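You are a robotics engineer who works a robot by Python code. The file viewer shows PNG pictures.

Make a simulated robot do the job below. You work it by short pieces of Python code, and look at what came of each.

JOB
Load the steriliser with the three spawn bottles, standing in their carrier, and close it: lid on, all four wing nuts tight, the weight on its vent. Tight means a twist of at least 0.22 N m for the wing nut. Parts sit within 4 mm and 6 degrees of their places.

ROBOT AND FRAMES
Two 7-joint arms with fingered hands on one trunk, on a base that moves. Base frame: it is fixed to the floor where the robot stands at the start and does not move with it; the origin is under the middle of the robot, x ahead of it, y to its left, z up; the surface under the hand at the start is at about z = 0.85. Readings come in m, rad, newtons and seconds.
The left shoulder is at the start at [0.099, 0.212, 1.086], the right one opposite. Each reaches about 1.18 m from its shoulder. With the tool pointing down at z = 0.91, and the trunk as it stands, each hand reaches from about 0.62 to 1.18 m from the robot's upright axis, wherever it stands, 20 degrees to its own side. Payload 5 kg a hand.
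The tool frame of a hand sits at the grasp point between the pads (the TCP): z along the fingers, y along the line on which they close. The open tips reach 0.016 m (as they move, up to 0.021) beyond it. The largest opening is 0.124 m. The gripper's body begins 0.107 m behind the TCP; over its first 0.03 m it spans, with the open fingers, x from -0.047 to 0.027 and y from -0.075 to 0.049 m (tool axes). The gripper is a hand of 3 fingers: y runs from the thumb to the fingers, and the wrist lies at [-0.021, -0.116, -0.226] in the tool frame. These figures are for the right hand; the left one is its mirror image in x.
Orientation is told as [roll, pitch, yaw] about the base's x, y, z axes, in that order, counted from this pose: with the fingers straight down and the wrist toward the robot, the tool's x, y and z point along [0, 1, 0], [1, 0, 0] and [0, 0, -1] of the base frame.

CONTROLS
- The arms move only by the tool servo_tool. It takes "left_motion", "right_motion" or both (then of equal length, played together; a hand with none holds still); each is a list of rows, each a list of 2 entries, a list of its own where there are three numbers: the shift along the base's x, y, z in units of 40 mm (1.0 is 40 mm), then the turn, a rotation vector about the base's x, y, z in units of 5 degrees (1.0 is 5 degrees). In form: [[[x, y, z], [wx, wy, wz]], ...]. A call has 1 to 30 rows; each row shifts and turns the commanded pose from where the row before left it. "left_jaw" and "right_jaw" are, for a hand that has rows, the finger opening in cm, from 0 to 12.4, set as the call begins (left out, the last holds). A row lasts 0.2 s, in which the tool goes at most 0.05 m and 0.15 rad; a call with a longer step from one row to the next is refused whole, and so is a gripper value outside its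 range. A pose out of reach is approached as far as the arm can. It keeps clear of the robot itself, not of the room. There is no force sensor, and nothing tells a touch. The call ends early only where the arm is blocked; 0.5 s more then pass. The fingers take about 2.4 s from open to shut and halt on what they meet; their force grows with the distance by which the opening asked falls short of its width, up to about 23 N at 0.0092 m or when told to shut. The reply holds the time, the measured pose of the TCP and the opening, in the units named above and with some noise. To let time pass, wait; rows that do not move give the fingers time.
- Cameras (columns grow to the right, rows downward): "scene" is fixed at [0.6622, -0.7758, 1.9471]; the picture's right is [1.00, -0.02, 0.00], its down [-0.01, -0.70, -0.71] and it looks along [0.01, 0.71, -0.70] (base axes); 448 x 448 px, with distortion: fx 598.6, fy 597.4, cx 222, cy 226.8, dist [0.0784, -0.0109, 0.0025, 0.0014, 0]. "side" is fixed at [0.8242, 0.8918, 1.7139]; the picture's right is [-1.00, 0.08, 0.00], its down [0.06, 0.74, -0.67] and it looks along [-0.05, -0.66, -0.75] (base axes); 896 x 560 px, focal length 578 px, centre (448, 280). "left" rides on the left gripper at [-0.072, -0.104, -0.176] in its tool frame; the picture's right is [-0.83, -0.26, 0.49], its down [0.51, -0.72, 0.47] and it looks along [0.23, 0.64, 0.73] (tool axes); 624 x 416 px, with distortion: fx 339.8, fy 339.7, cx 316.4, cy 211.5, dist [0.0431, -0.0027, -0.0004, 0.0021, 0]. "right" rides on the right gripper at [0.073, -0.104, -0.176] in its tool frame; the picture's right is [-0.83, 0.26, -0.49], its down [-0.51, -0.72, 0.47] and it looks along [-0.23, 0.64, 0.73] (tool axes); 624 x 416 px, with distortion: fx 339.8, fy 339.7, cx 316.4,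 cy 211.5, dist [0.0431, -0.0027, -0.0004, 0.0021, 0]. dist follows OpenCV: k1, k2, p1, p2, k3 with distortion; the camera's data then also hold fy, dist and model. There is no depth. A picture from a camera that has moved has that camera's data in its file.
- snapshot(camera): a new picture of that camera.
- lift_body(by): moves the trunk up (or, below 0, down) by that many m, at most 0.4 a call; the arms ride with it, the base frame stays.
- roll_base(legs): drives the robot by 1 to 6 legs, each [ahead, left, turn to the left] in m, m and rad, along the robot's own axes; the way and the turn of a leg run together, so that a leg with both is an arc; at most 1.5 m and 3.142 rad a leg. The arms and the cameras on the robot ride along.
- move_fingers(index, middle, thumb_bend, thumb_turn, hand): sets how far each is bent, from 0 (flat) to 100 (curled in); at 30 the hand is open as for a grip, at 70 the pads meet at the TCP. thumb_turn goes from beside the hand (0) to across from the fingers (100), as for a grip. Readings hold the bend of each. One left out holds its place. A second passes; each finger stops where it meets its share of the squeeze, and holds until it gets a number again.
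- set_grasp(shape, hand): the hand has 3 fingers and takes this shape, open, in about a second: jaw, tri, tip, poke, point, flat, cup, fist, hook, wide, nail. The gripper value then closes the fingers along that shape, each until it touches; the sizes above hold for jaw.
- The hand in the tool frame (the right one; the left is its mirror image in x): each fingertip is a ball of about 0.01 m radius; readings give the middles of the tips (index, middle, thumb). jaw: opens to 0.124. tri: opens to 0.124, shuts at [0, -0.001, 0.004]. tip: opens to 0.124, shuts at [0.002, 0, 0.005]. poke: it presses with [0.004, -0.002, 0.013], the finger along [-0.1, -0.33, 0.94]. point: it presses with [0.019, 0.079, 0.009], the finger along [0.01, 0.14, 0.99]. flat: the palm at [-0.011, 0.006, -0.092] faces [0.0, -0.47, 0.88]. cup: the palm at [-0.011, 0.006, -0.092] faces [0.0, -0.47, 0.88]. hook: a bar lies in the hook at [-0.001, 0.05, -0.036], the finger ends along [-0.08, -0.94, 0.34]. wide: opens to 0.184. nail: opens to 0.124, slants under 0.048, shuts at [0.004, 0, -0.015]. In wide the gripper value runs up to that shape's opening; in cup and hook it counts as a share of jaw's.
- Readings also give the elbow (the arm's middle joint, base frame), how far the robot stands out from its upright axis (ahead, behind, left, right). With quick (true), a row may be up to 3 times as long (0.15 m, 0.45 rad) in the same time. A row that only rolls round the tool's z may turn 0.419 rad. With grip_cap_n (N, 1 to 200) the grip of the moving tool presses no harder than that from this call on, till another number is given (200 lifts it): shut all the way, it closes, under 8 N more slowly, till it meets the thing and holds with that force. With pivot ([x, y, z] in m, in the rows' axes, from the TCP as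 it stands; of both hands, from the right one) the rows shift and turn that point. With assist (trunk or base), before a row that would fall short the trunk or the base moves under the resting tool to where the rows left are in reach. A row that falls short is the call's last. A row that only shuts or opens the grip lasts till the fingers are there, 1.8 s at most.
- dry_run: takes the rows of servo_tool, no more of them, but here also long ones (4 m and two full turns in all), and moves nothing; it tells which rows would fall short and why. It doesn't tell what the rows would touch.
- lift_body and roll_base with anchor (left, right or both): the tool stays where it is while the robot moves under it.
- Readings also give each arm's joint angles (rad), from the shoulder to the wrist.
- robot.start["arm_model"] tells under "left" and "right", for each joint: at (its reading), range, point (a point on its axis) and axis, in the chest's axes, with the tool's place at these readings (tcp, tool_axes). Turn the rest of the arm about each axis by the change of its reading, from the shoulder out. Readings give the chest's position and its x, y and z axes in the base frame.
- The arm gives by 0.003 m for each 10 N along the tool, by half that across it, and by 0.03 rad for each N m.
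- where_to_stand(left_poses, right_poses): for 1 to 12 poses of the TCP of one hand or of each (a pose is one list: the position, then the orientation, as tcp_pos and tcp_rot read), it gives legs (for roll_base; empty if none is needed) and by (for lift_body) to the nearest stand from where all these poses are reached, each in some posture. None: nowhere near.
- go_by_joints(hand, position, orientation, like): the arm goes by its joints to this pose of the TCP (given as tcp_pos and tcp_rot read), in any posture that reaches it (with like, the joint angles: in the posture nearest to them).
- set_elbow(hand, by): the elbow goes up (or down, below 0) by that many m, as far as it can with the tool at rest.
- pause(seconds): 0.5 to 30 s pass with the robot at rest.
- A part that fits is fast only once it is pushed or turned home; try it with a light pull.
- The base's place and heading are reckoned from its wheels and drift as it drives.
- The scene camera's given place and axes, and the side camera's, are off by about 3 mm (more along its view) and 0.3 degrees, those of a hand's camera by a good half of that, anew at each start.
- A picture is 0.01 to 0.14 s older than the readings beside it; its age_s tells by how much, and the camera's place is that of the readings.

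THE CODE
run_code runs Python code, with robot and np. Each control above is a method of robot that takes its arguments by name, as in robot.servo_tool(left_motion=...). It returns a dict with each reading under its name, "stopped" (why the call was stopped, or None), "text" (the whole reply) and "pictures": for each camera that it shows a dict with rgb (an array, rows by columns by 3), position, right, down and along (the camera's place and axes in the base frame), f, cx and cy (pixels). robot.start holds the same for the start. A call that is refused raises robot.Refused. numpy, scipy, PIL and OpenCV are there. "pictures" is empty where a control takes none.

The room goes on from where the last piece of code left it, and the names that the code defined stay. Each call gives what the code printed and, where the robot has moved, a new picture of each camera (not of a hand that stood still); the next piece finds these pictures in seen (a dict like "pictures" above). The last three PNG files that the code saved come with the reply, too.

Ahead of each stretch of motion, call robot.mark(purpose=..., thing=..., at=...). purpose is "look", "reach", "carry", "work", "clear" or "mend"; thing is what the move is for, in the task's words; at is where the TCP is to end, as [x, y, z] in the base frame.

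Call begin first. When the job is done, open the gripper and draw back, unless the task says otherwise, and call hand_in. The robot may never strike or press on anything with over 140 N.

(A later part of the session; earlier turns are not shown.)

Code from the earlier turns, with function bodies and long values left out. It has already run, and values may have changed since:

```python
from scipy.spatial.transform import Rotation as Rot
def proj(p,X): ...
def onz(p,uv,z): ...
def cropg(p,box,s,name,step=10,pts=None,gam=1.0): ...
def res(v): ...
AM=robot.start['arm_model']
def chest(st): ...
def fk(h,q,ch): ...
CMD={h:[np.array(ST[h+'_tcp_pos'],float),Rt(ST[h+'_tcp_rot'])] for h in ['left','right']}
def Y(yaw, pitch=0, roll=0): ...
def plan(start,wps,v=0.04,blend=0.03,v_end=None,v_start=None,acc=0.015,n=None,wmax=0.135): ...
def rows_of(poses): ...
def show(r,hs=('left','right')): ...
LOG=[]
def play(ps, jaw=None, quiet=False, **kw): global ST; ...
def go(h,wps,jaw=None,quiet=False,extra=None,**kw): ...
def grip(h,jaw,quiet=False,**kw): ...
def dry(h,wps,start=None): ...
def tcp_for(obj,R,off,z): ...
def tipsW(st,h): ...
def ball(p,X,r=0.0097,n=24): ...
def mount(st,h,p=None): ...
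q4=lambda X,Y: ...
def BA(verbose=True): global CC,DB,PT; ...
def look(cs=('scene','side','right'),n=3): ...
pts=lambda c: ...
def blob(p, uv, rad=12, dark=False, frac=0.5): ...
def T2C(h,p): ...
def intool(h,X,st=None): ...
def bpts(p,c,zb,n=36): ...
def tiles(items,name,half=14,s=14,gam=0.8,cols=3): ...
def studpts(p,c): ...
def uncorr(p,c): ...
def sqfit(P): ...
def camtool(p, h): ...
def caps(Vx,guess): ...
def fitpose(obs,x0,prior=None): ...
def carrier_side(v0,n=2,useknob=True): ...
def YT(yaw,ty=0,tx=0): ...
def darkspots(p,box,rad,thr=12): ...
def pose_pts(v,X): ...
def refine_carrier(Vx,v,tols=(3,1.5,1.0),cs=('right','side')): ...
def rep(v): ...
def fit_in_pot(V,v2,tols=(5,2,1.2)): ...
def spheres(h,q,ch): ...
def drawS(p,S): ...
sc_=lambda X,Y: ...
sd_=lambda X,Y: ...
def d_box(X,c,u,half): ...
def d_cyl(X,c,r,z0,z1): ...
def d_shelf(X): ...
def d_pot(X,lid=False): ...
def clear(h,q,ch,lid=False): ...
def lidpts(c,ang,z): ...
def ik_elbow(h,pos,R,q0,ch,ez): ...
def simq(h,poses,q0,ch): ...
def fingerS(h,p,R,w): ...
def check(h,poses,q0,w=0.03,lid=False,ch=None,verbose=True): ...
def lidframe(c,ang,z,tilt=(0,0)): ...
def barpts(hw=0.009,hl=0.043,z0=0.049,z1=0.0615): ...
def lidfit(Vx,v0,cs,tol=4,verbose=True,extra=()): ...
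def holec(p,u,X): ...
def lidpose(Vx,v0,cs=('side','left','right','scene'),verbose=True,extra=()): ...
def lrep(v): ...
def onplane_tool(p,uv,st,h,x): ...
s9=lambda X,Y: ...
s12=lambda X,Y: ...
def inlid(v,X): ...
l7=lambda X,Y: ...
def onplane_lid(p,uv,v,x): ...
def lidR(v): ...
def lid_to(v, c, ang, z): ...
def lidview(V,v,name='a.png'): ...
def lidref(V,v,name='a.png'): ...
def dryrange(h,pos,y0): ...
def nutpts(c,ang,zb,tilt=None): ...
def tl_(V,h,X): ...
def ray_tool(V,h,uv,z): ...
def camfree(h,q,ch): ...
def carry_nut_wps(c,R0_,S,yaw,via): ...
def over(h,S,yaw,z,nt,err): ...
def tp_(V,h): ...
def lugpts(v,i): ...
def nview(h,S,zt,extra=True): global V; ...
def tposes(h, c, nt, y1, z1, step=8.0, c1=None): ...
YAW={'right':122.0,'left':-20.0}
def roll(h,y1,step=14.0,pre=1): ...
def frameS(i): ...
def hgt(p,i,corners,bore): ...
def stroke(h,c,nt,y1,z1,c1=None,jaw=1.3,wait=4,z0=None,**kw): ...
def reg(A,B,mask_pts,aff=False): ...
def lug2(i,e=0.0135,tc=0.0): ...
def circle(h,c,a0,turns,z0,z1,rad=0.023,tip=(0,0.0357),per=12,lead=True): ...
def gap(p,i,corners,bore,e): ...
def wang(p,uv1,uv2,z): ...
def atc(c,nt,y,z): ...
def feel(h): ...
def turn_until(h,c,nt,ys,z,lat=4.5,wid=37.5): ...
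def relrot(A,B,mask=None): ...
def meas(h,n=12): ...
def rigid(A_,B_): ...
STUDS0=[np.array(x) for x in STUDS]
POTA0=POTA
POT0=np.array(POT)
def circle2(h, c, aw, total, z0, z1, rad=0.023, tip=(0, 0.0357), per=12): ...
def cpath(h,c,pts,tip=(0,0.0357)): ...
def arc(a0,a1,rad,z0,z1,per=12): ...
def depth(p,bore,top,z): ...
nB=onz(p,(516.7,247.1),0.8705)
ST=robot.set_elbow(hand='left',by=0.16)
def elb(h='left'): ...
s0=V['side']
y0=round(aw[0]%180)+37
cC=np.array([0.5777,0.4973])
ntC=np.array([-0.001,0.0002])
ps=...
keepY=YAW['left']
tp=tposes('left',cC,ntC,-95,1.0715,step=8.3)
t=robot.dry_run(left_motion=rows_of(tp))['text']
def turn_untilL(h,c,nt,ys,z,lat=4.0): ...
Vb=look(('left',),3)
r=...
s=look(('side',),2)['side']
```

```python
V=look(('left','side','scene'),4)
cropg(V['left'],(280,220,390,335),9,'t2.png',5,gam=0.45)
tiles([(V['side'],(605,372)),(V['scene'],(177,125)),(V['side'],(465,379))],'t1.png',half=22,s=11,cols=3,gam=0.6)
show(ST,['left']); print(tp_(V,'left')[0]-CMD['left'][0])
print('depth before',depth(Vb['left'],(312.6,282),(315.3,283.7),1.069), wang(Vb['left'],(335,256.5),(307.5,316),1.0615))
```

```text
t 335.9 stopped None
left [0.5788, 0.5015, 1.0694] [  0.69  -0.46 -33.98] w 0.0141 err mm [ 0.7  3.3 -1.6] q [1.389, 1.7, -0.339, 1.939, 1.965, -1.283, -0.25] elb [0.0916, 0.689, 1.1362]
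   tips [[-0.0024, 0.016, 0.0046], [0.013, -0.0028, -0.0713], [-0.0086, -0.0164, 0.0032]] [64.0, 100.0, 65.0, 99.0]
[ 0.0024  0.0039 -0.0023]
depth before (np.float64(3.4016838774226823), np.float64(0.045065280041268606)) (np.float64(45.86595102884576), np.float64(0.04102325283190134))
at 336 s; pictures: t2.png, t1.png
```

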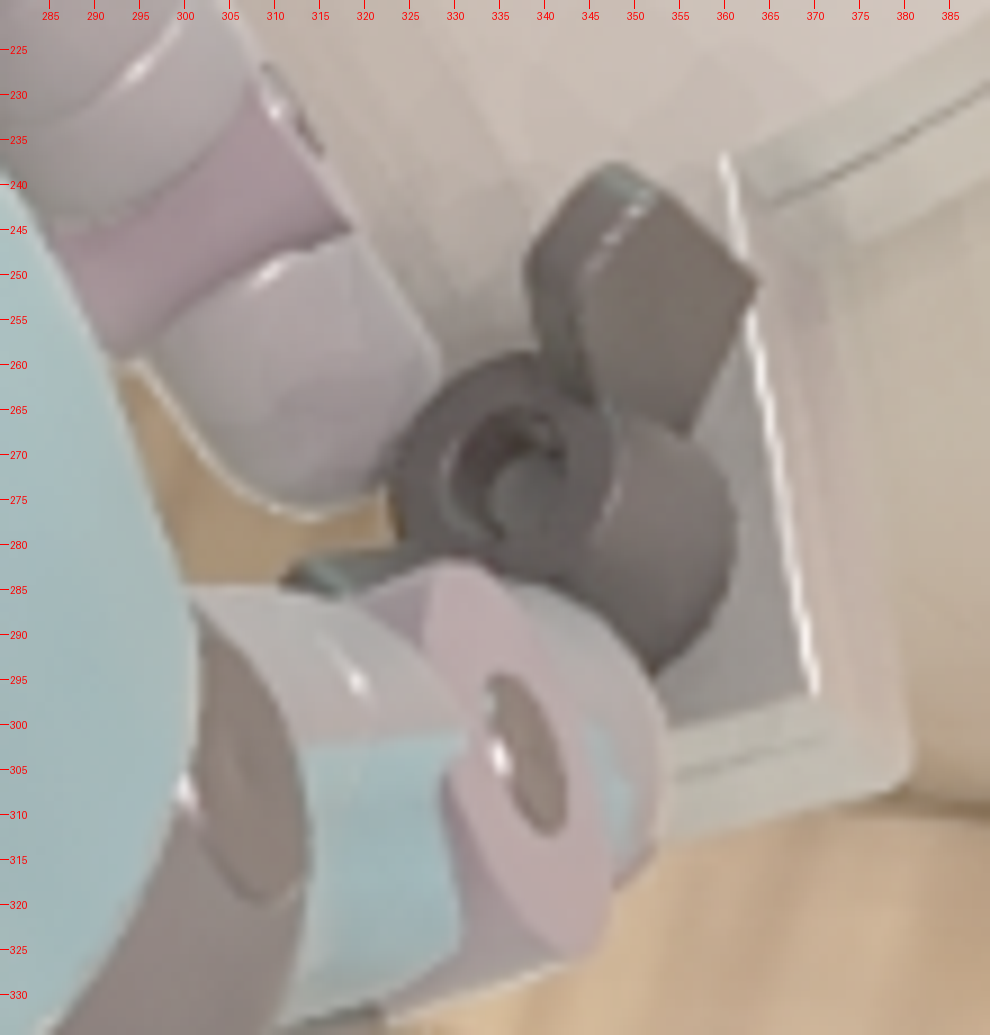

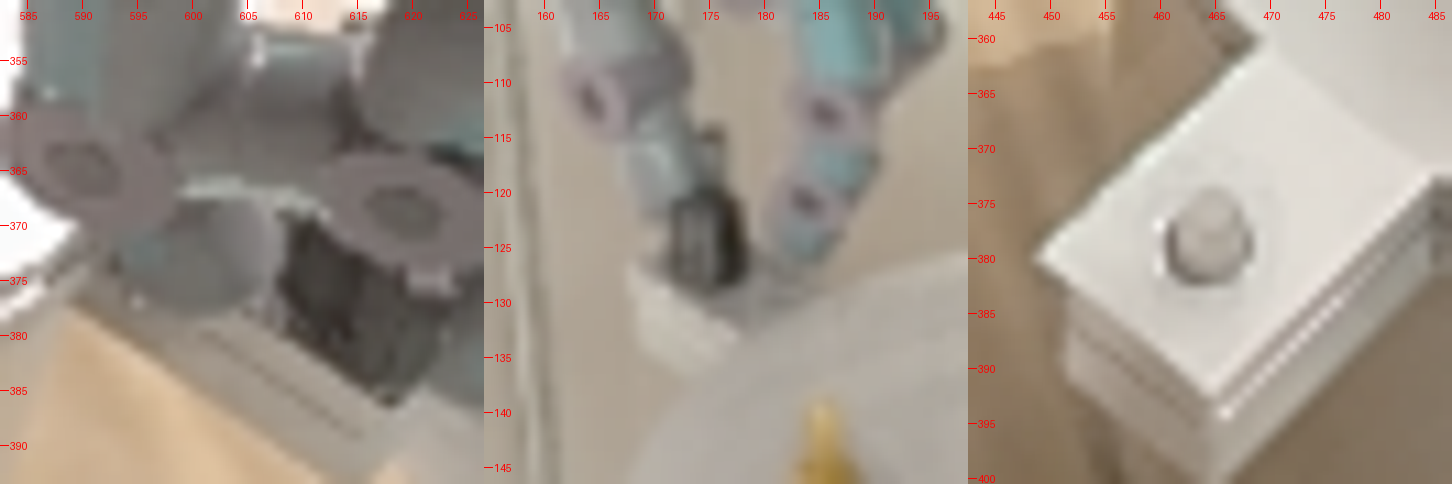

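```python
p=V['left']; s=V['side']
N=onz(p,(335.5,272.2),1.0688); print('nut',N,'wing',wang(p,(363.5,251),(335.5+0.72*7.3,272.2+0.5*7.3),1.0615))
B_=np.array([onz(s,(464.6,375.3),1.0645)[:2],N[:2]])
tiles([(s,(456,262)),(s,(586,258))],'t1.png',half=14,s=14,cols=2,gam=0.6)
f,th=rigid(np.array([x[:2] for x in STUDS0[1:3]]),B_)
STUDS=[np.r_[f(x),1.0645] for x in STUDS0]; POTA=POTA0+th; POT=f(POT0); SD=STUDS[3]; SA=STUDS[0]; SC=STUDS[2]; print(STUDS,POT,POTA)
print(proj(s,[[*SA[:2],1.0685],[*SD[:2],1.0685]]))
print(np.round(AM['left']['axis'][6],3) if 'axis' in AM['left'] else AM['left'].keys())
```

```text
nut [0.5704 0.4898 1.0688] wing (np.float64(-103.0259231670251), np.float64(0.020995558289174956))
rot -15.234090004533053 res [ 0.3744 -0.0111 -0.3744  0.0111]
[array([0.765 , 0.283 , 1.0645]), array([0.7709, 0.4838, 1.0645]), array([0.5701, 0.4898, 1.0645]), array([0.5641, 0.2889, 1.0645])] [0.6675 0.3864] -46.70409000453305
[[455.9507 261.6367]
 [585.8654 257.6257]]
[-0.957  0.     0.29 ]
at 336 s; pictures: t1.png
```

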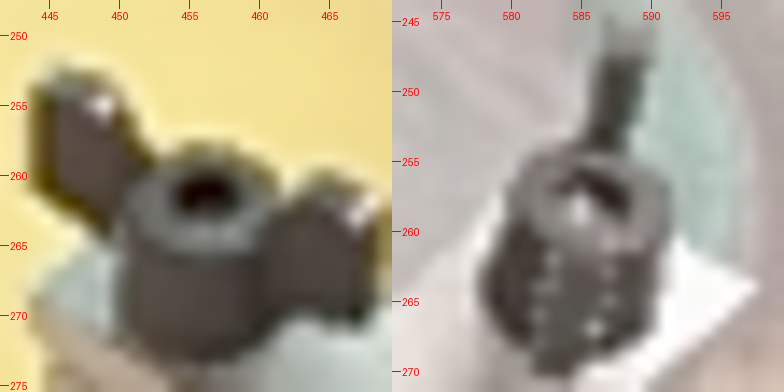

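```python
robot.mark(purpose='mend',thing='wing nut',at=[0.570,0.490,1.071])
cC=np.array([0.5700,0.4897])
ps=[tuple(CMD['left'])]*2+plan(CMD['left'],[atc(cC,ntC,-58,1.0712)],v=0.02,wmax=0.11)
r=play({'left':ps},{'left':4.2}); YAW['left']=-58; elb()
Vb=look(('left',),3); print(tp_(Vb,'left')[0]-CMD['left'][0])
cropg(Vb['left'],(275,235,365,325),10,'t0.png',5,gam=0.5,pts=[(316,281.5)])
```

```text
t 338.3 stopped None
left [0.5712, 0.4902, 1.0694] [  0.17   0.   -57.87] w 0.0427 err mm [ 0.5 -0.2 -1.8] q [1.426, 1.503, -0.26, 1.838, 2.058, -1.562, -0.581] elb [0.1558, 0.6851, 1.0716]
   tips [[-0.0012, 0.0306, 0.005], [0.0129, -0.0043, -0.0575], [0.0003, -0.0323, 0.0037]] [56.0, 93.0, 56.0, 100.0]
arm-pot (np.float64(0.169), 'fore') arm-shelf (np.float64(0.247), 'wrist')
[ 0.0011 -0.0011 -0.0011]
at 338 s; pictures: scene, left, side, t0.png
```

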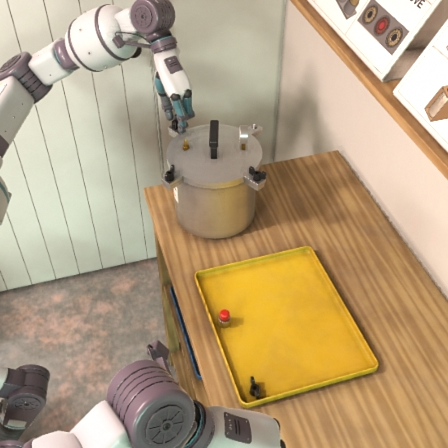

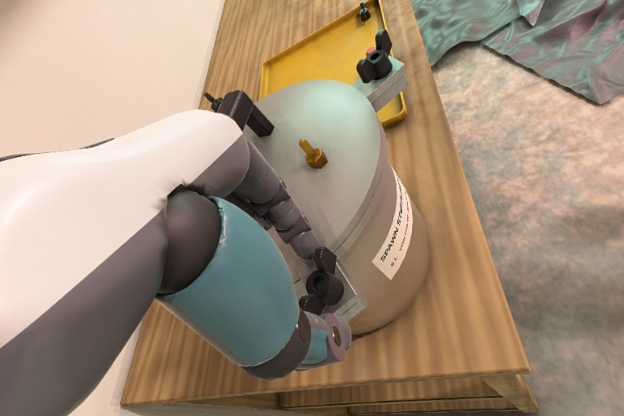

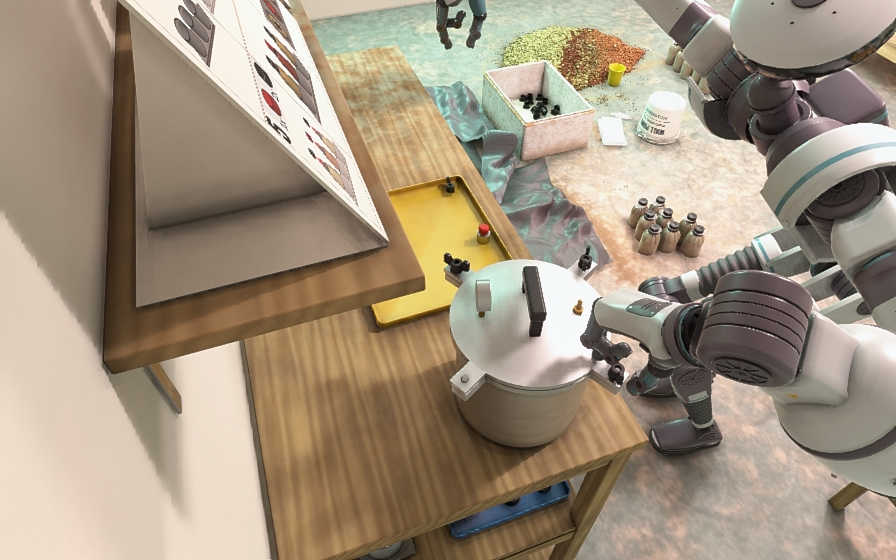

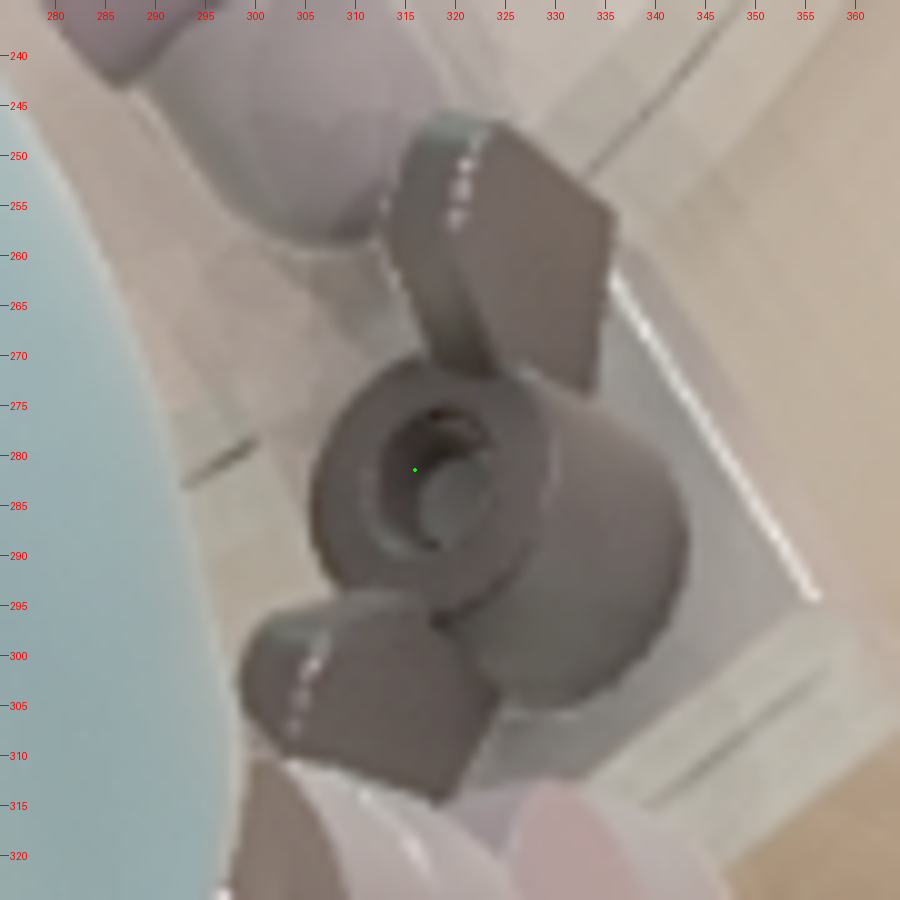

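```python
robot.mark(purpose='work',thing='wing nut',at=[0.569,0.490,1.071])
print(wang(Vb['left'],(336,256),(319,315),1.061), depth(Vb['left'],(317.7,282.9),(320.2,284.7),1.0685))
cC=np.array([0.5686,0.4896]); s0=look(('side',),3)['side']
def potshift():
    s=look(('side',),2)['side']; uv=proj(s,STUDS[1])[0].astype(int); a,b=uv
    uv=proj(s,STUDS[0])[0].astype(int); c,d=uv
    print('pot shift px B',reg(s0,s,[(a-14,b-10),(a+14,b-10),(a+14,b+16),(a-14,b+16)])[0],'A',reg(s0,s,[(c-14,d-12),(c+14,d-12),(c+14,d+12),(c-14,d+12)])[0]); return s
r=stroke('left',cC,ntC,-78,1.0712,jaw=1.2,wait=4,grip_cap_n=10); f=feel('left'); print(f); s=potshift()
V=look(('left',),3); print(tp_(V,'left')[0]-CMD['left'][0])
cropg(V['left'],(275,235,365,325),10,'t2.png',5,gam=0.5,pts=[(316,281.5)])
```

```text
(np.float64(-95.07711345388361), np.float64(0.03880653105386665)) (np.float64(3.294670198920336), np.float64(-0.1597303646911296))
t 340.9 stopped None
left [0.5708, 0.4901, 1.0702] [ -0.06  -0.34 -77.69] w 0.0206 err mm [ 1.3  0.1 -1. ] q [1.536, 1.33, -0.269, 1.738, 2.093, -1.829, -0.801] elb [0.2184, 0.6766, 1.0267]
   tips [[-0.0021, 0.018, 0.0034], [0.012, -0.0032, -0.0703], [-0.0006, -0.0181, 0.0035]] [65.0, 100.0, 64.0, 100.0]
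(np.float64(-1.5), np.float64(36.1), np.float64(0.30692298026036724))
pot shift px B [-0.0055 -0.0096] A [0.0044 0.0139]
[ 0.0019 -0.0005 -0.0015]
at 341 s; pictures: scene, left, side, t2.png
```

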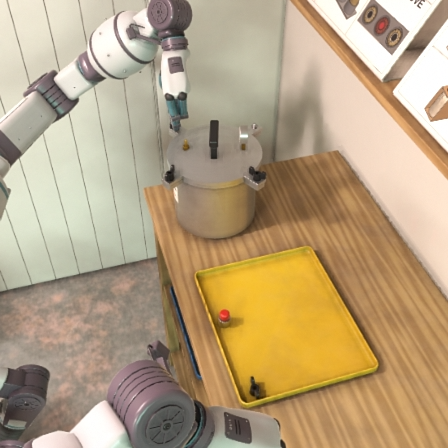

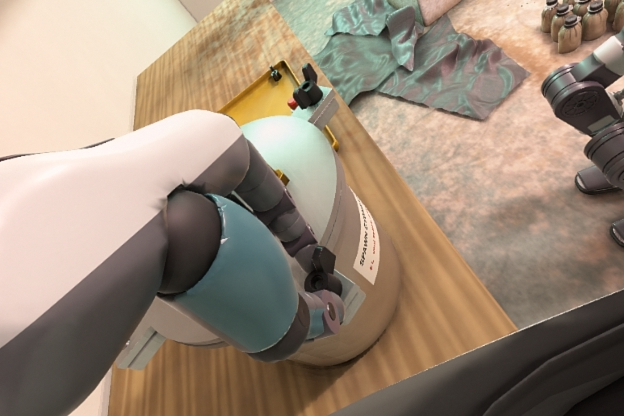

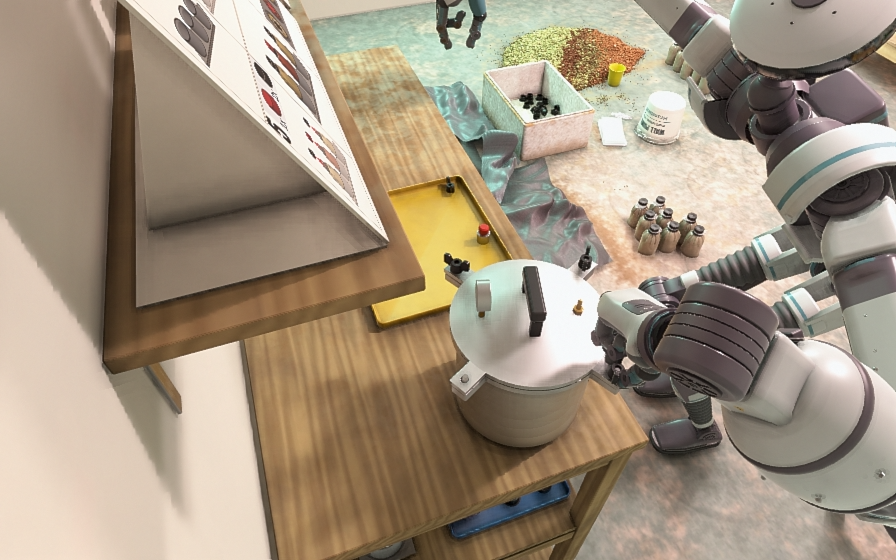

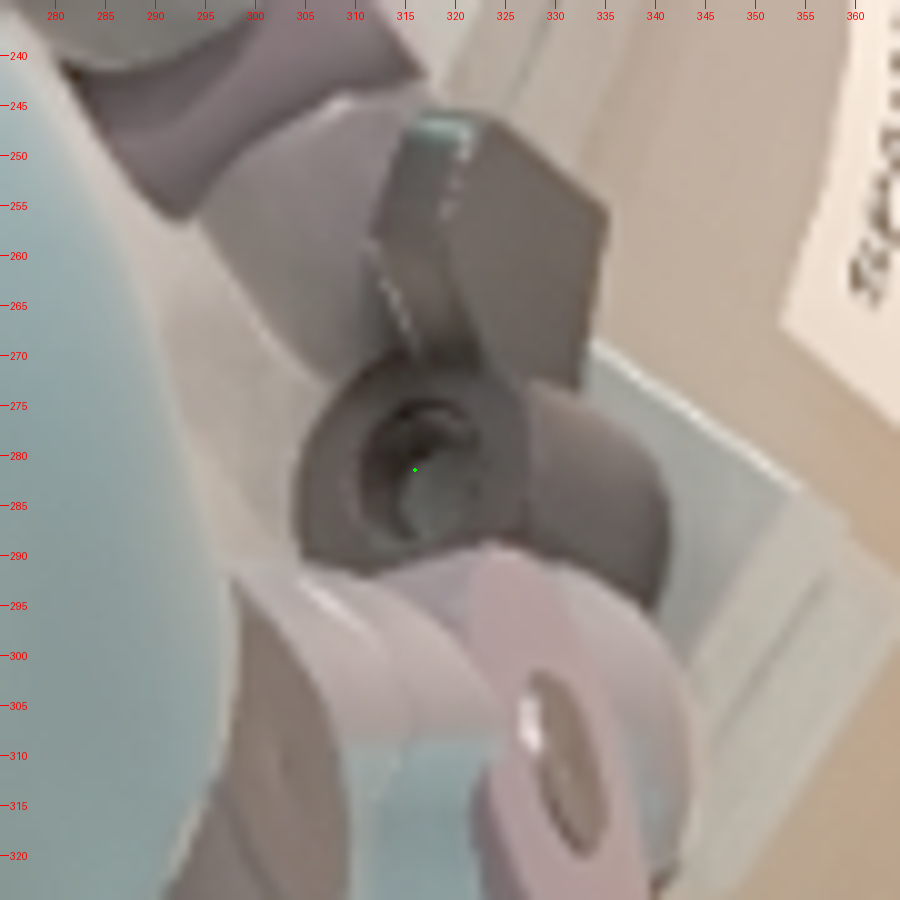

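```python
keepY=YAW['left']; tp=tposes('left',cC,ntC,-120,1.0712,step=8.3); YAW['left']=keepY
t=robot.dry_run(left_motion=rows_of(tp))['text']; print(t)
if t.startswith('every'):
    hit=turn_untilL('left',cC,ntC,[-120],1.0712); show(ST,['left']); s=potshift()
    if not hit:
        r=play({'left':roll('left',61,step=13)},{'left':5.0}); elb()
        Vb=look(('left',),3); print(tp_(Vb,'left')[0]-CMD['left'][0])
        cropg(Vb['left'],(275,235,365,325),10,'t0.png',5,gam=0.5,pts=[(316,281.5)])
```

```text
every row is in reach
left fingertips at the last pose, as now bent (base frame): [[0.559, 0.474, 1.066], [0.582, 0.486, 1.141], [0.578, 0.505, 1.067]]
yaw -120 lat 1.7 span 35.5 yawerr 0.31 [-0.0021, 0.0174, 0.0053] [-0.0038, -0.0181, 0.0027] [ 1.7 -0.4 -2.7] None
t 343.0 stopped None
left [0.5713, 0.4889, 1.0685] [  -0.11   -0.06 -119.69] w 0.0181 err mm [ 1.7 -0.4 -2.7] q [2.487, 1.319, -1.443, 1.602, 2.365, -2.011, -1.487] elb [0.2467, 0.6654, 1.1232]
   tips [[-0.0021, 0.0174, 0.0053], [0.012, -0.0032, -0.0703], [-0.0038, -0.0181, 0.0027]] [64.0, 100.0, 64.0, 100.0]
pot shift px B [0.459  0.1384] A [0.1168 0.1564]
t 348.2 stopped None
left [0.5682, 0.4891, 1.0699] [-0.23 -0.06 60.91] w 0.0511 err mm [-1.4 -0.2 -1.3] q [2.916, 1.417, -1.785, 2.187, 1.26, -2.014, 1.616] elb [0.1877, 0.6803, 1.1397]
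   tips [[0.0001, 0.034, 0.0046], [0.0121, -0.0037, -0.0571], [0.0006, -0.0368, 0.0031]] [54.0, 93.0, 53.0, 100.0]
arm-pot (np.float64(0.153), 'fore') arm-shelf (np.float64(0.29), 'hand')
[-0.0004  0.0003 -0.0015]
at 348 s; pictures: scene, left, side, t0.png
```

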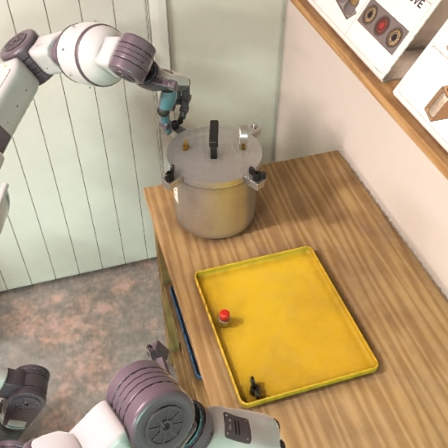

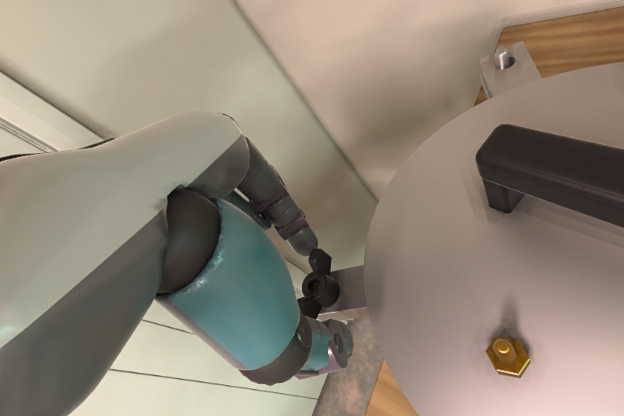

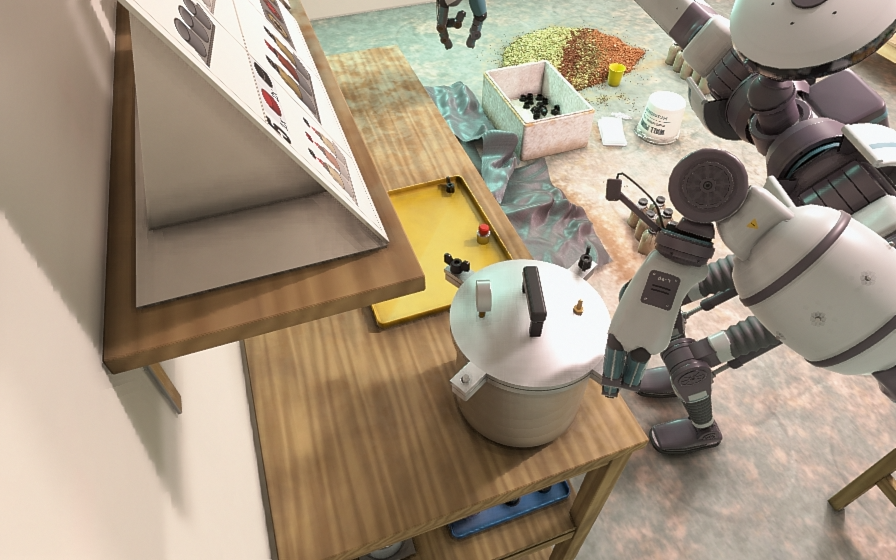

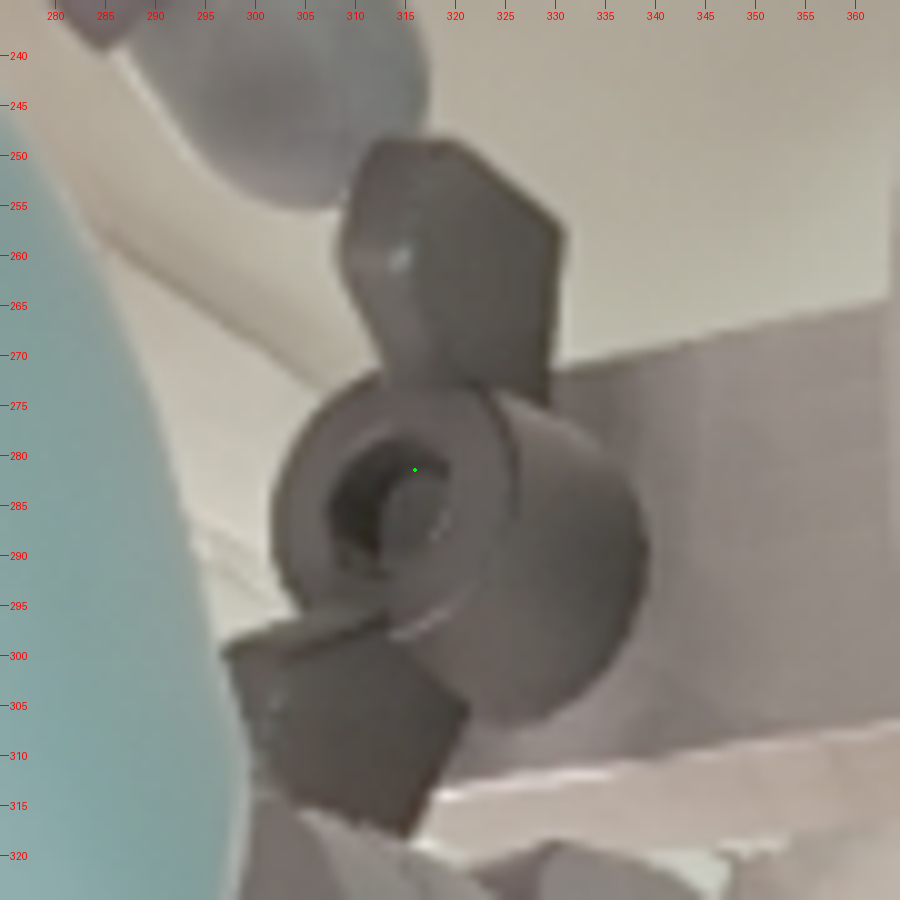

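```python
print(wang(Vb['left'],(331,257.5),(315.5,318.5),1.061))
s0=look(('side',),3)['side']
c0=np.array([0.5684,0.4888]); cC=np.array([0.5681,0.4895])
r=stroke('left',c0,ntC,15,1.0712,c1=cC,jaw=1.2,wait=4,quiet=True); f=feel('left'); print(f)
if f[0]<5 and f[2]<0.6: print(turn_untilL('left',cC,ntC,[-25,-55,-80],1.0712,lat=5))
show(ST,['left']); s=potshift()
V=look(('left',),3); print(tp_(V,'left')[0]-CMD['left'][0])
cropg(V['left'],(275,235,365,325),10,'t2.png',5,gam=0.5,pts=[(316,281.5)])
```

```text
(np.float64(26.205641109292134), np.float64(0.03981966185987394))
(np.float64(6.400000000000001), np.float64(38.699999999999996), np.float64(0.7563393660976399))
t 351.0 stopped None
left [0.5674, 0.4928, 1.0701] [-0.06 -0.17 15.76] w 0.0198 err mm [-0.2  2.4 -1.1] q [2.866, 1.607, -1.681, 2.182, 1.386, -1.595, 0.801] elb [0.1165, 0.6925, 1.0916]
   tips [[-0.0024, 0.02, 0.0057], [0.0117, -0.0019, -0.071], [-0.0088, -0.0187, 0.0029]] [61.0, 100.0, 64.0, 99.0]
pot shift px B [ 0.0504 -0.0635] A [-0.0012  0.0002]
[-0.0002  0.003  -0.0004]
at 351 s; pictures: scene, left, side, t2.png
```

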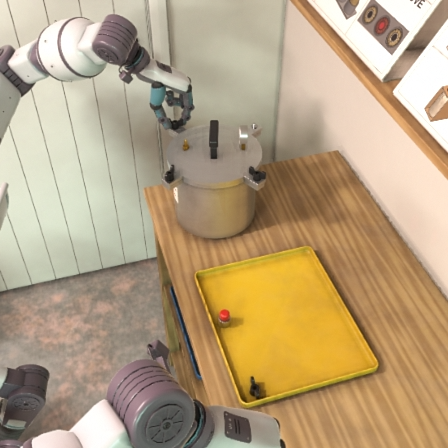

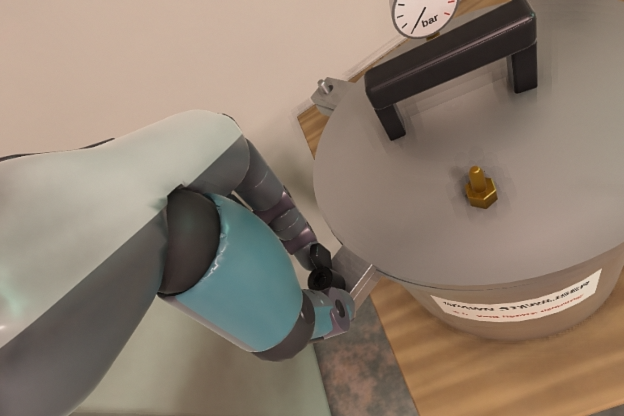

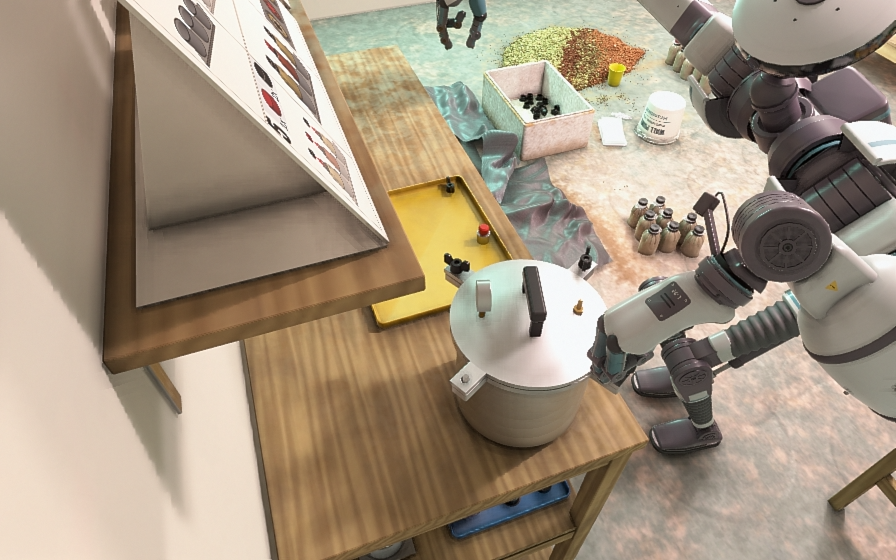

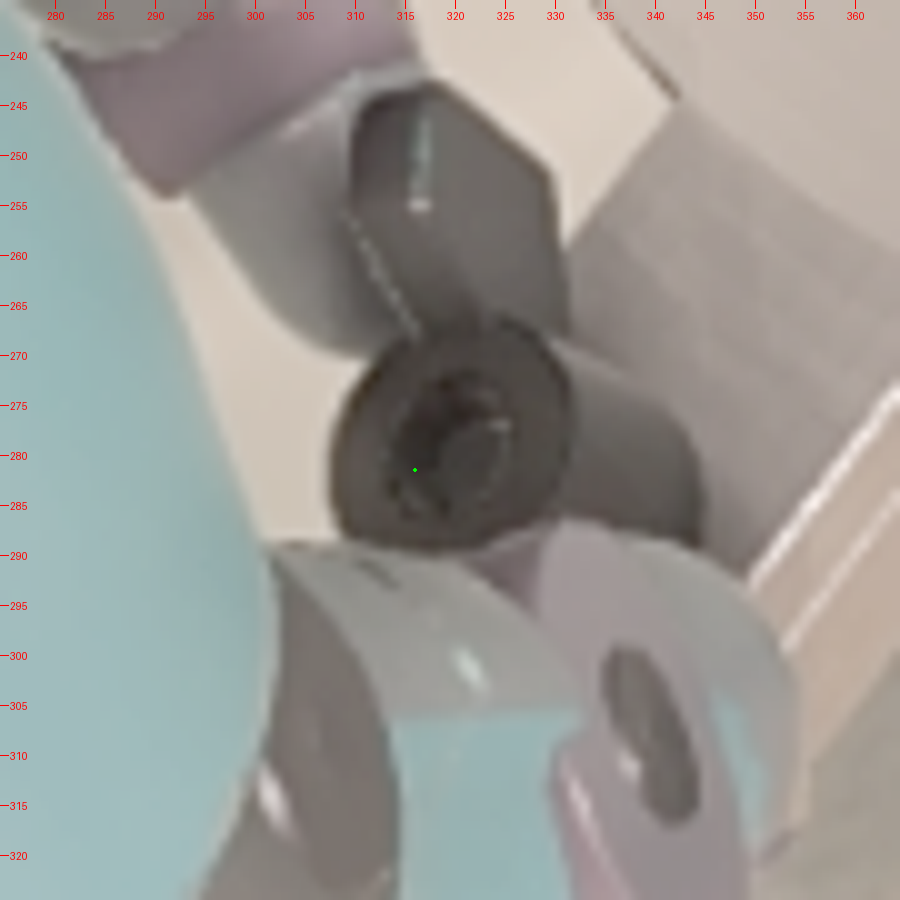

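```python
print('wing',wang(V['left'],(329.5,252),(319.8+0.75*7.3,278.7+0.5*7.3),1.061))
VC1=V
ps=tposes('left',cC,ntC,3,1.0712,step=5,c1=cC+(Y(9)@[0.002,0,0])[:2])
r=play({'left':ps},grip_cap_n=16); print(feel('left')); s=potshift()
V=look(('left',),3); print(tp_(V,'left')[0]-CMD['left'][0])
cropg(V['left'],(275,235,365,325),10,'t2.png',5,gam=0.5,pts=[(316,281.5)])
```

```text
wing (np.float64(-11.408518586788412), np.float64(0.02101298577954237))
t 352.2 stopped None
left [0.5658, 0.4967, 1.0706] [ 0.17 -0.11  4.81] w 0.0187 err mm [-1.7  4.2 -0.6] q [2.85, 1.63, -1.662, 2.143, 1.473, -1.52, 0.585] elb [0.1111, 0.6901, 1.0826]
   tips [[-0.0024, 0.02, 0.0057], [0.0117, -0.0019, -0.071], [-0.0141, -0.0183, 0.0026]] [61.0, 100.0, 64.0, 96.0]
(np.float64(11.700000000000001), np.float64(38.3), np.float64(1.8128454790989155))
pot shift px B [ 0.0451 -0.0873] A [-0.0045 -0.0048]
[ 0.      0.0039 -0.0017]
at 352 s; pictures: scene, left, side, t2.png
```

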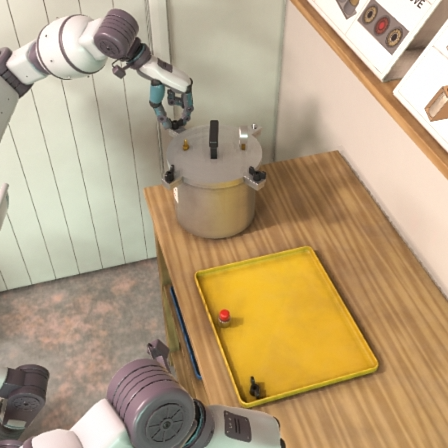

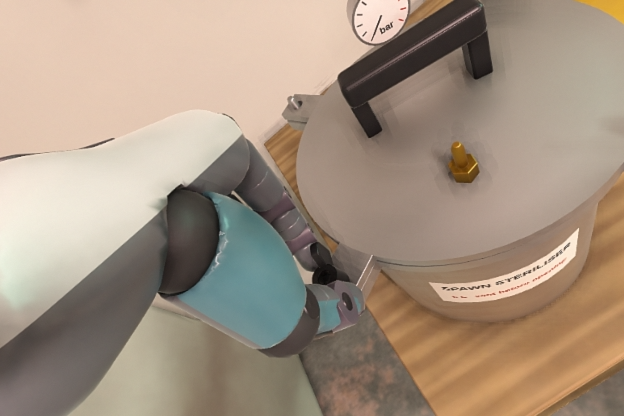

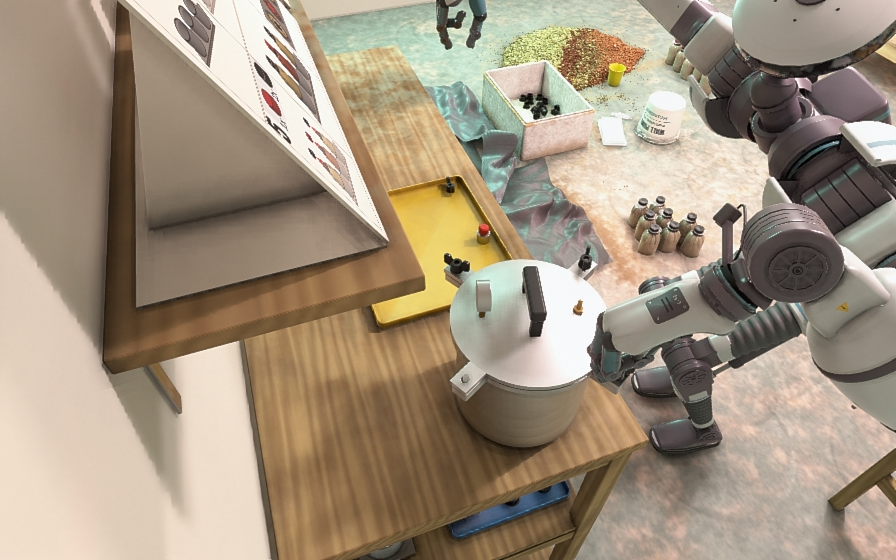

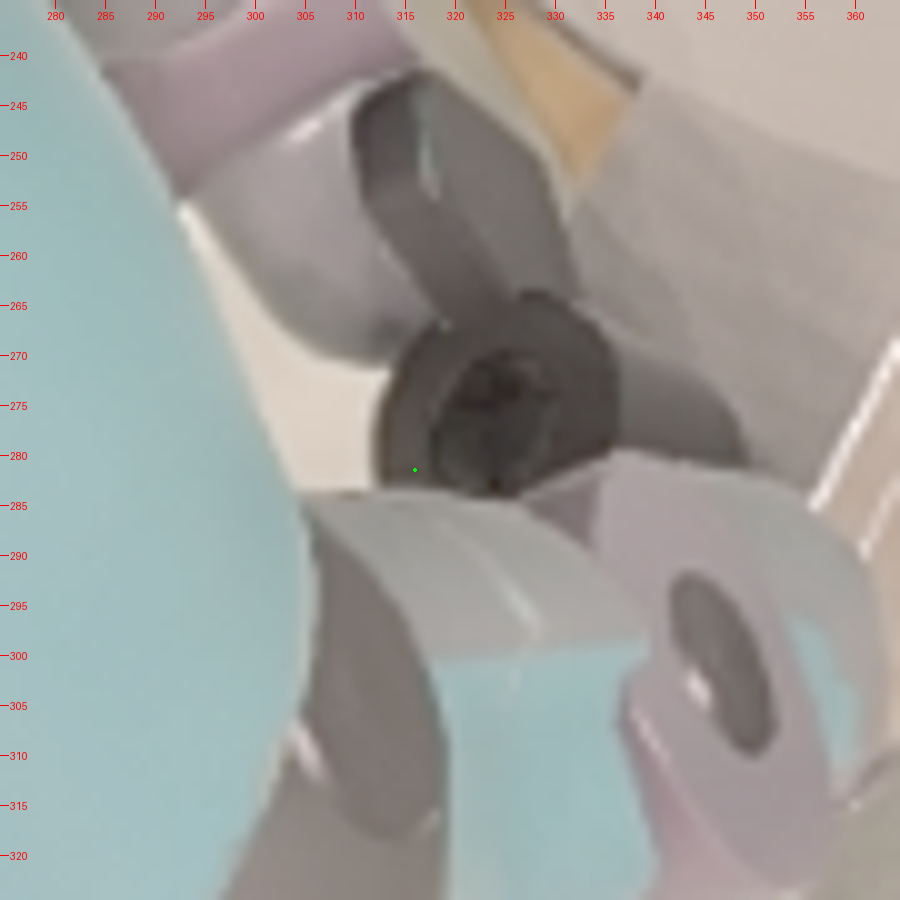

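```python
VC2=V; L0=ST
print('wing',wang(V['left'],(328,250),(324.3+0.75*7.3,276.3+0.5*7.3),1.061))
robot.mark(purpose='clear',thing='wing nut',at=[0.568,0.49,1.11])
r=play({'left':[CMD['left']]*5},{'left':5.4},grip_cap_n=200); L1=ST
V=look(('left',),3); print(tp_(V,'left')[0]-CMD['left'][0]); s=potshift()
print('dq',np.array(L0['left_joint angles'])-np.array(L1['left_joint angles']))
a,Ra=tp_(VC2,'left'); b,Rb=tp_(V,'left'); print('dpose',(a-b)*1e3,np.degrees(Rot.from_matrix(Ra@Rb.T).as_rotvec()))
print(L0['chest position'],L1['chest position'],L0['chest axes'],L1['chest axes'],L0['robot x, y, heading'],L1['robot x, y, heading'])
m=np.zeros((416,624),np.uint8); m[0:330,380:624]=255
print(relrot(V['left'],VC2['left'],m))
cropg(V['left'],(275,235,365,325),10,'t2.png',5,gam=0.5,pts=[(316,281.5)])
```

```text
wing (np.float64(-10.388307897036999), np.float64(0.021316253816970516))
t 353.7 stopped None
left [0.5679, 0.4912, 1.0704] [-0.23  0.    3.27] w 0.0549 err mm [ 0.4 -1.3 -0.8] q [2.85, 1.63, -1.665, 2.14, 1.494, -1.508, 0.56] elb [0.1111, 0.6901, 1.0826]
   tips [[0.0008, 0.0371, 0.0046], [0.0118, -0.0041, -0.0571], [-0.0004, -0.0384, 0.0042]] [52.0, 93.0, 52.0, 100.0]
[ 0.0009 -0.0004 -0.0012]
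pot shift px B [ 0.0421 -0.0772] A [-0.015  -0.0093]
dq [ 0.     0.     0.003  0.003 -0.021 -0.012  0.025]
dpose [-0.8443  4.2788 -0.5215] [ 0.1774 -0.1902  1.8054]
[0.0845, 0.0013, 1.094] [0.084, -0.0006, 1.0937] [[0.8053, -0.0006, -0.5929], [-0.0001, 1.0, -0.0012], [0.5929, 0.0011, 0.8053]] [[0.8052, 0.0, -0.593], [0.0001, 1.0, 0.0001], [0.593, -0.0001, 0.8052]] [-0.0027, 0.003, 0.001] [-0.0027, 0.003, 0.001]
(array([ 0.4476, -0.4461,  2.0175]), 74, np.float64(0.1728587286563235))
at 354 s; pictures: scene, left, side, t2.png
```

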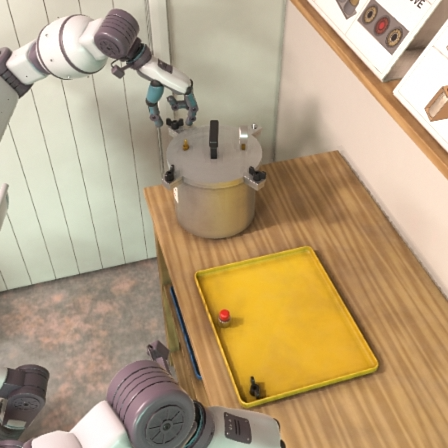

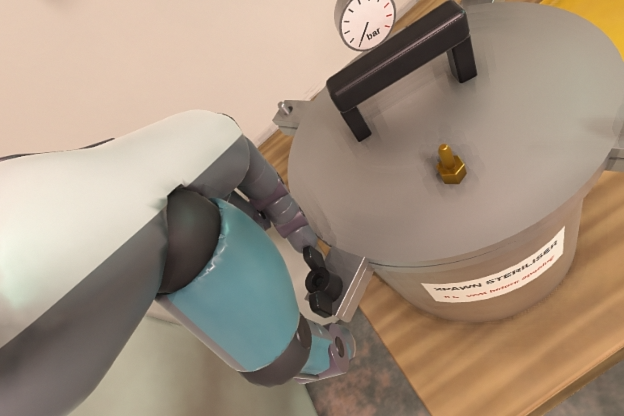

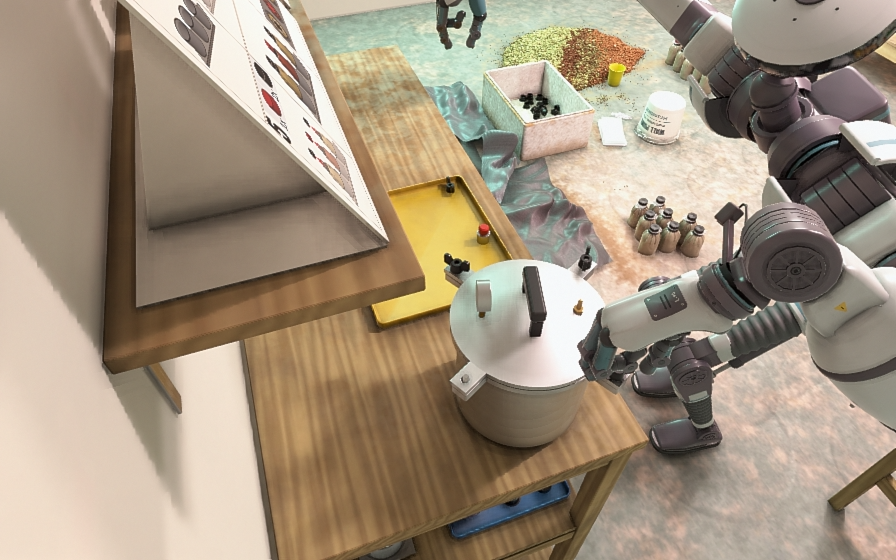

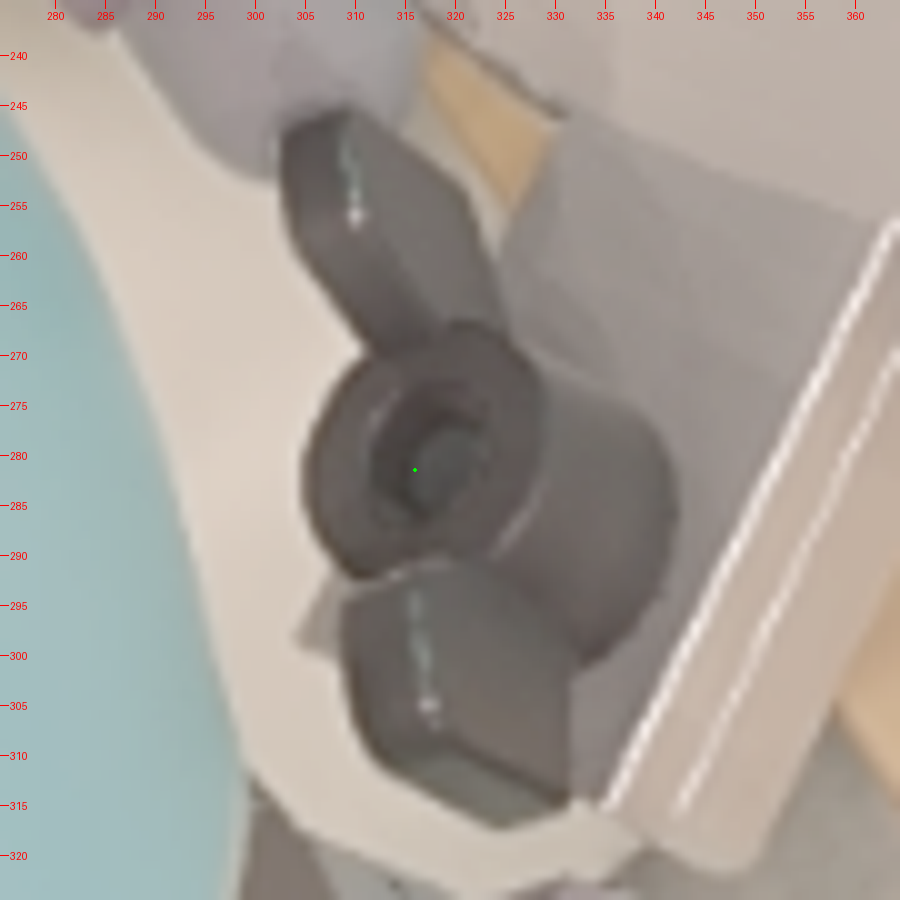

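```python
def wrench(h,q,dq,k,ch,free=(0,1,2,5)):
    p,R,pts,axs=fk(h,np.array(q),ch)
    J=np.array([np.r_[np.cross(axs[i],p-pts[i]),axs[i]] for i in range(7)])  # tau=J@w
    return J
J=wrench('left',L0['left_joint angles'],None,None,chest(L0)); print(np.round(J,3))
dq=np.array([-0.021,-0.012,0.025])
for k in ((33,33,33),(45,45,45),(50,50,25),(80,80,20),(150,150,25),(33,100,33)):
    tau=dq*k; A=J[4:][:,[0,1,5]]; w=np.linalg.solve(A,tau); print(k,'Fx,Fy,Tz',w)
cy=np.array([[l['clock'],l['chest position'][1],l['chest axes'][2][1]] for l in LOG if 'chest position' in l]); print(cy[-45:].round(4).tolist())
# compliance at the start pose for an isotropic wrist
st=robot.start; Js=wrench('right',st['right_joint angles'],None,None,chest(st)); C=Js[4:].T@Js[4:]/33; print(np.round(np.diag(C)*[1e4,1e4,1e4,1,1,1],3), st['right_joint angles'])
```

```text
[[ 0.011  0.001  0.467  0.    -1.     0.001]
 [-0.227  0.366 -0.171 -0.601  0.001  0.799]
 [ 0.001  0.018  0.48   0.047 -0.998  0.037]
 [-0.167 -0.384 -0.1    0.526 -0.006 -0.851]
 [-0.115 -0.221 -0.05  -0.74   0.49  -0.461]
 [ 0.192 -0.122  0.106 -0.367 -0.868 -0.335]
 [ 0.021 -0.042  0.013 -0.601 -0.054  0.797]]
(33, 33, 33) Fx,Fy,Tz [0.2844 0.7628 1.0671]
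(45, 45, 45) Fx,Fy,Tz [0.3879 1.0401 1.4551]
(50, 50, 25) Fx,Fy,Tz [0.2119 2.723  0.9205]
(80, 80, 20) Fx,Fy,Tz [0.1638 5.6106 0.9157]
(150, 150, 25) Fx,Fy,Tz [ 0.1976 11.3036  1.3688]
(33, 100, 33) Fx,Fy,Tz [-2.8134  2.0717  1.2157]
[[214.2, 0.0003, -0.0003], [215.9, 0.0006, 0.0], [217.2, -0.0004, 0.0001], [219.8, -0.0004, 0.0], [221.1, 0.0003, 0.0], [222.4, 0.0001, -0.0001], [227.0, -0.0005, -0.0002], [231.2, -0.0004, -0.0001], [236.3, -0.0004, -0.0001], [241.5, -0.0005, -0.0002], [245.6, -0.0011, -0.0004], [248.4, 0.0005, 0.0001], [251.8, 0.0008, 0.0002], [253.6, -0.0001, 0.0], [258.3, 0.0011, -0.0003], [261.9, 0.0003, 0.0], [263.6, 0.0001, -0.0002], [265.2, -0.0005, -0.0002], [266.9, 0.0011, 0.0001], [272.2, -0.0003, 0.0001], [277.2, -0.0006, -0.0001], [282.0, -0.0005, -0.0004], [285.2, -0.0012, 0.0], [286.0, -0.0012, -0.0001], [287.5, -0.0011, 0.0], [289.0, 0.0013, 0.0], [293.6, 0.0004, 0.0001], [294.8, 0.0003, 0.0], [295.8, 0.0003, 0.0], [300.8, -0.0003, 0.0001], [305.0, -0.0006, -0.0001], [309.4, -0.001, -0.0001], [313.5, -0.0002, 0.0002], [318.8, 0.0002, -0.0003], [325.5, 0.0005, -0.0001], [330.6, 0.0007, 0.0001], [333.8, 0.0005, 0.0002], [335.9, 0.0011, 0.001], [338.3, 0.0003, 0.0], [340.9, 0.0003, -0.0001], [343.0, -0.0003, -0.0005], [348.2, -0.0, 0.0], [351.0, 0.0021, 0.0006], [352.2, 0.0013, 0.0011], [353.7, -0.0006, -0.0001]]
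[13.898 18.13   3.948  0.028  0.026  0.038] [2.354, 0.571, -0.956, 1.95, 1.279, -2.011, 1.185]
at 354 s; pictures: none, as the robot has not moved
```

```python
VC3=V; print('wing C',wang(V['left'],(321,253.5),(331.5,314.5),1.061))
VREF2=look(('side','scene'),4)
p0=CMD['left'][0]
hv=atc(nB[:2],[-0.0015,0.0005],-32,1.10)
ps=plan(CMD['left'],[(p0+[0,0,0.05],Y(3)),((0.565,0.44,1.19),Y(-3)),((0.62,0.20,1.19),Y(-15)),((0.73,-0.11,1.15),Y(-30)),hv],v=0.048,v_end=0.008)
q=check('left',ps[3:],np.array(ST['left_joint angles']),w=0.05,lid=True)
qs=simq('left',ps,np.array(ST['left_joint angles']),chest(ST)); ch=chest(ST)
worst=9
for (pp,R_),(q_,ok) in zip(ps,qs):
    ez=fk('left',q_,ch)[2][3][2]; q2,e=ik_elbow('left',pp,R_,q_,ch,min(ez,max(1.08,ez-0.13)))
    worst=min(worst,min(d_pot(s_[0],True)-s_[1] for s_ in spheres('left',q2,ch) if s_[2]!='hand'))
print('worst with a sunken elbow',worst, len(ps))
```

```text
wing C (np.float64(-5.224666985743285), np.float64(0.042439871771959056))
ok True pot (np.float64(0.049), 'finger0') shelf (np.float64(0.237), 'finger2') end q [ 2.67  0.37 -1.63  1.69  1.54 -1.17  0.84] elbow [0.5119 0.3511 1.2844] rows 17
worst with a sunken elbow 0.0030494461885245683 21
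at 354 s; pictures: none, as the robot has not moved
```

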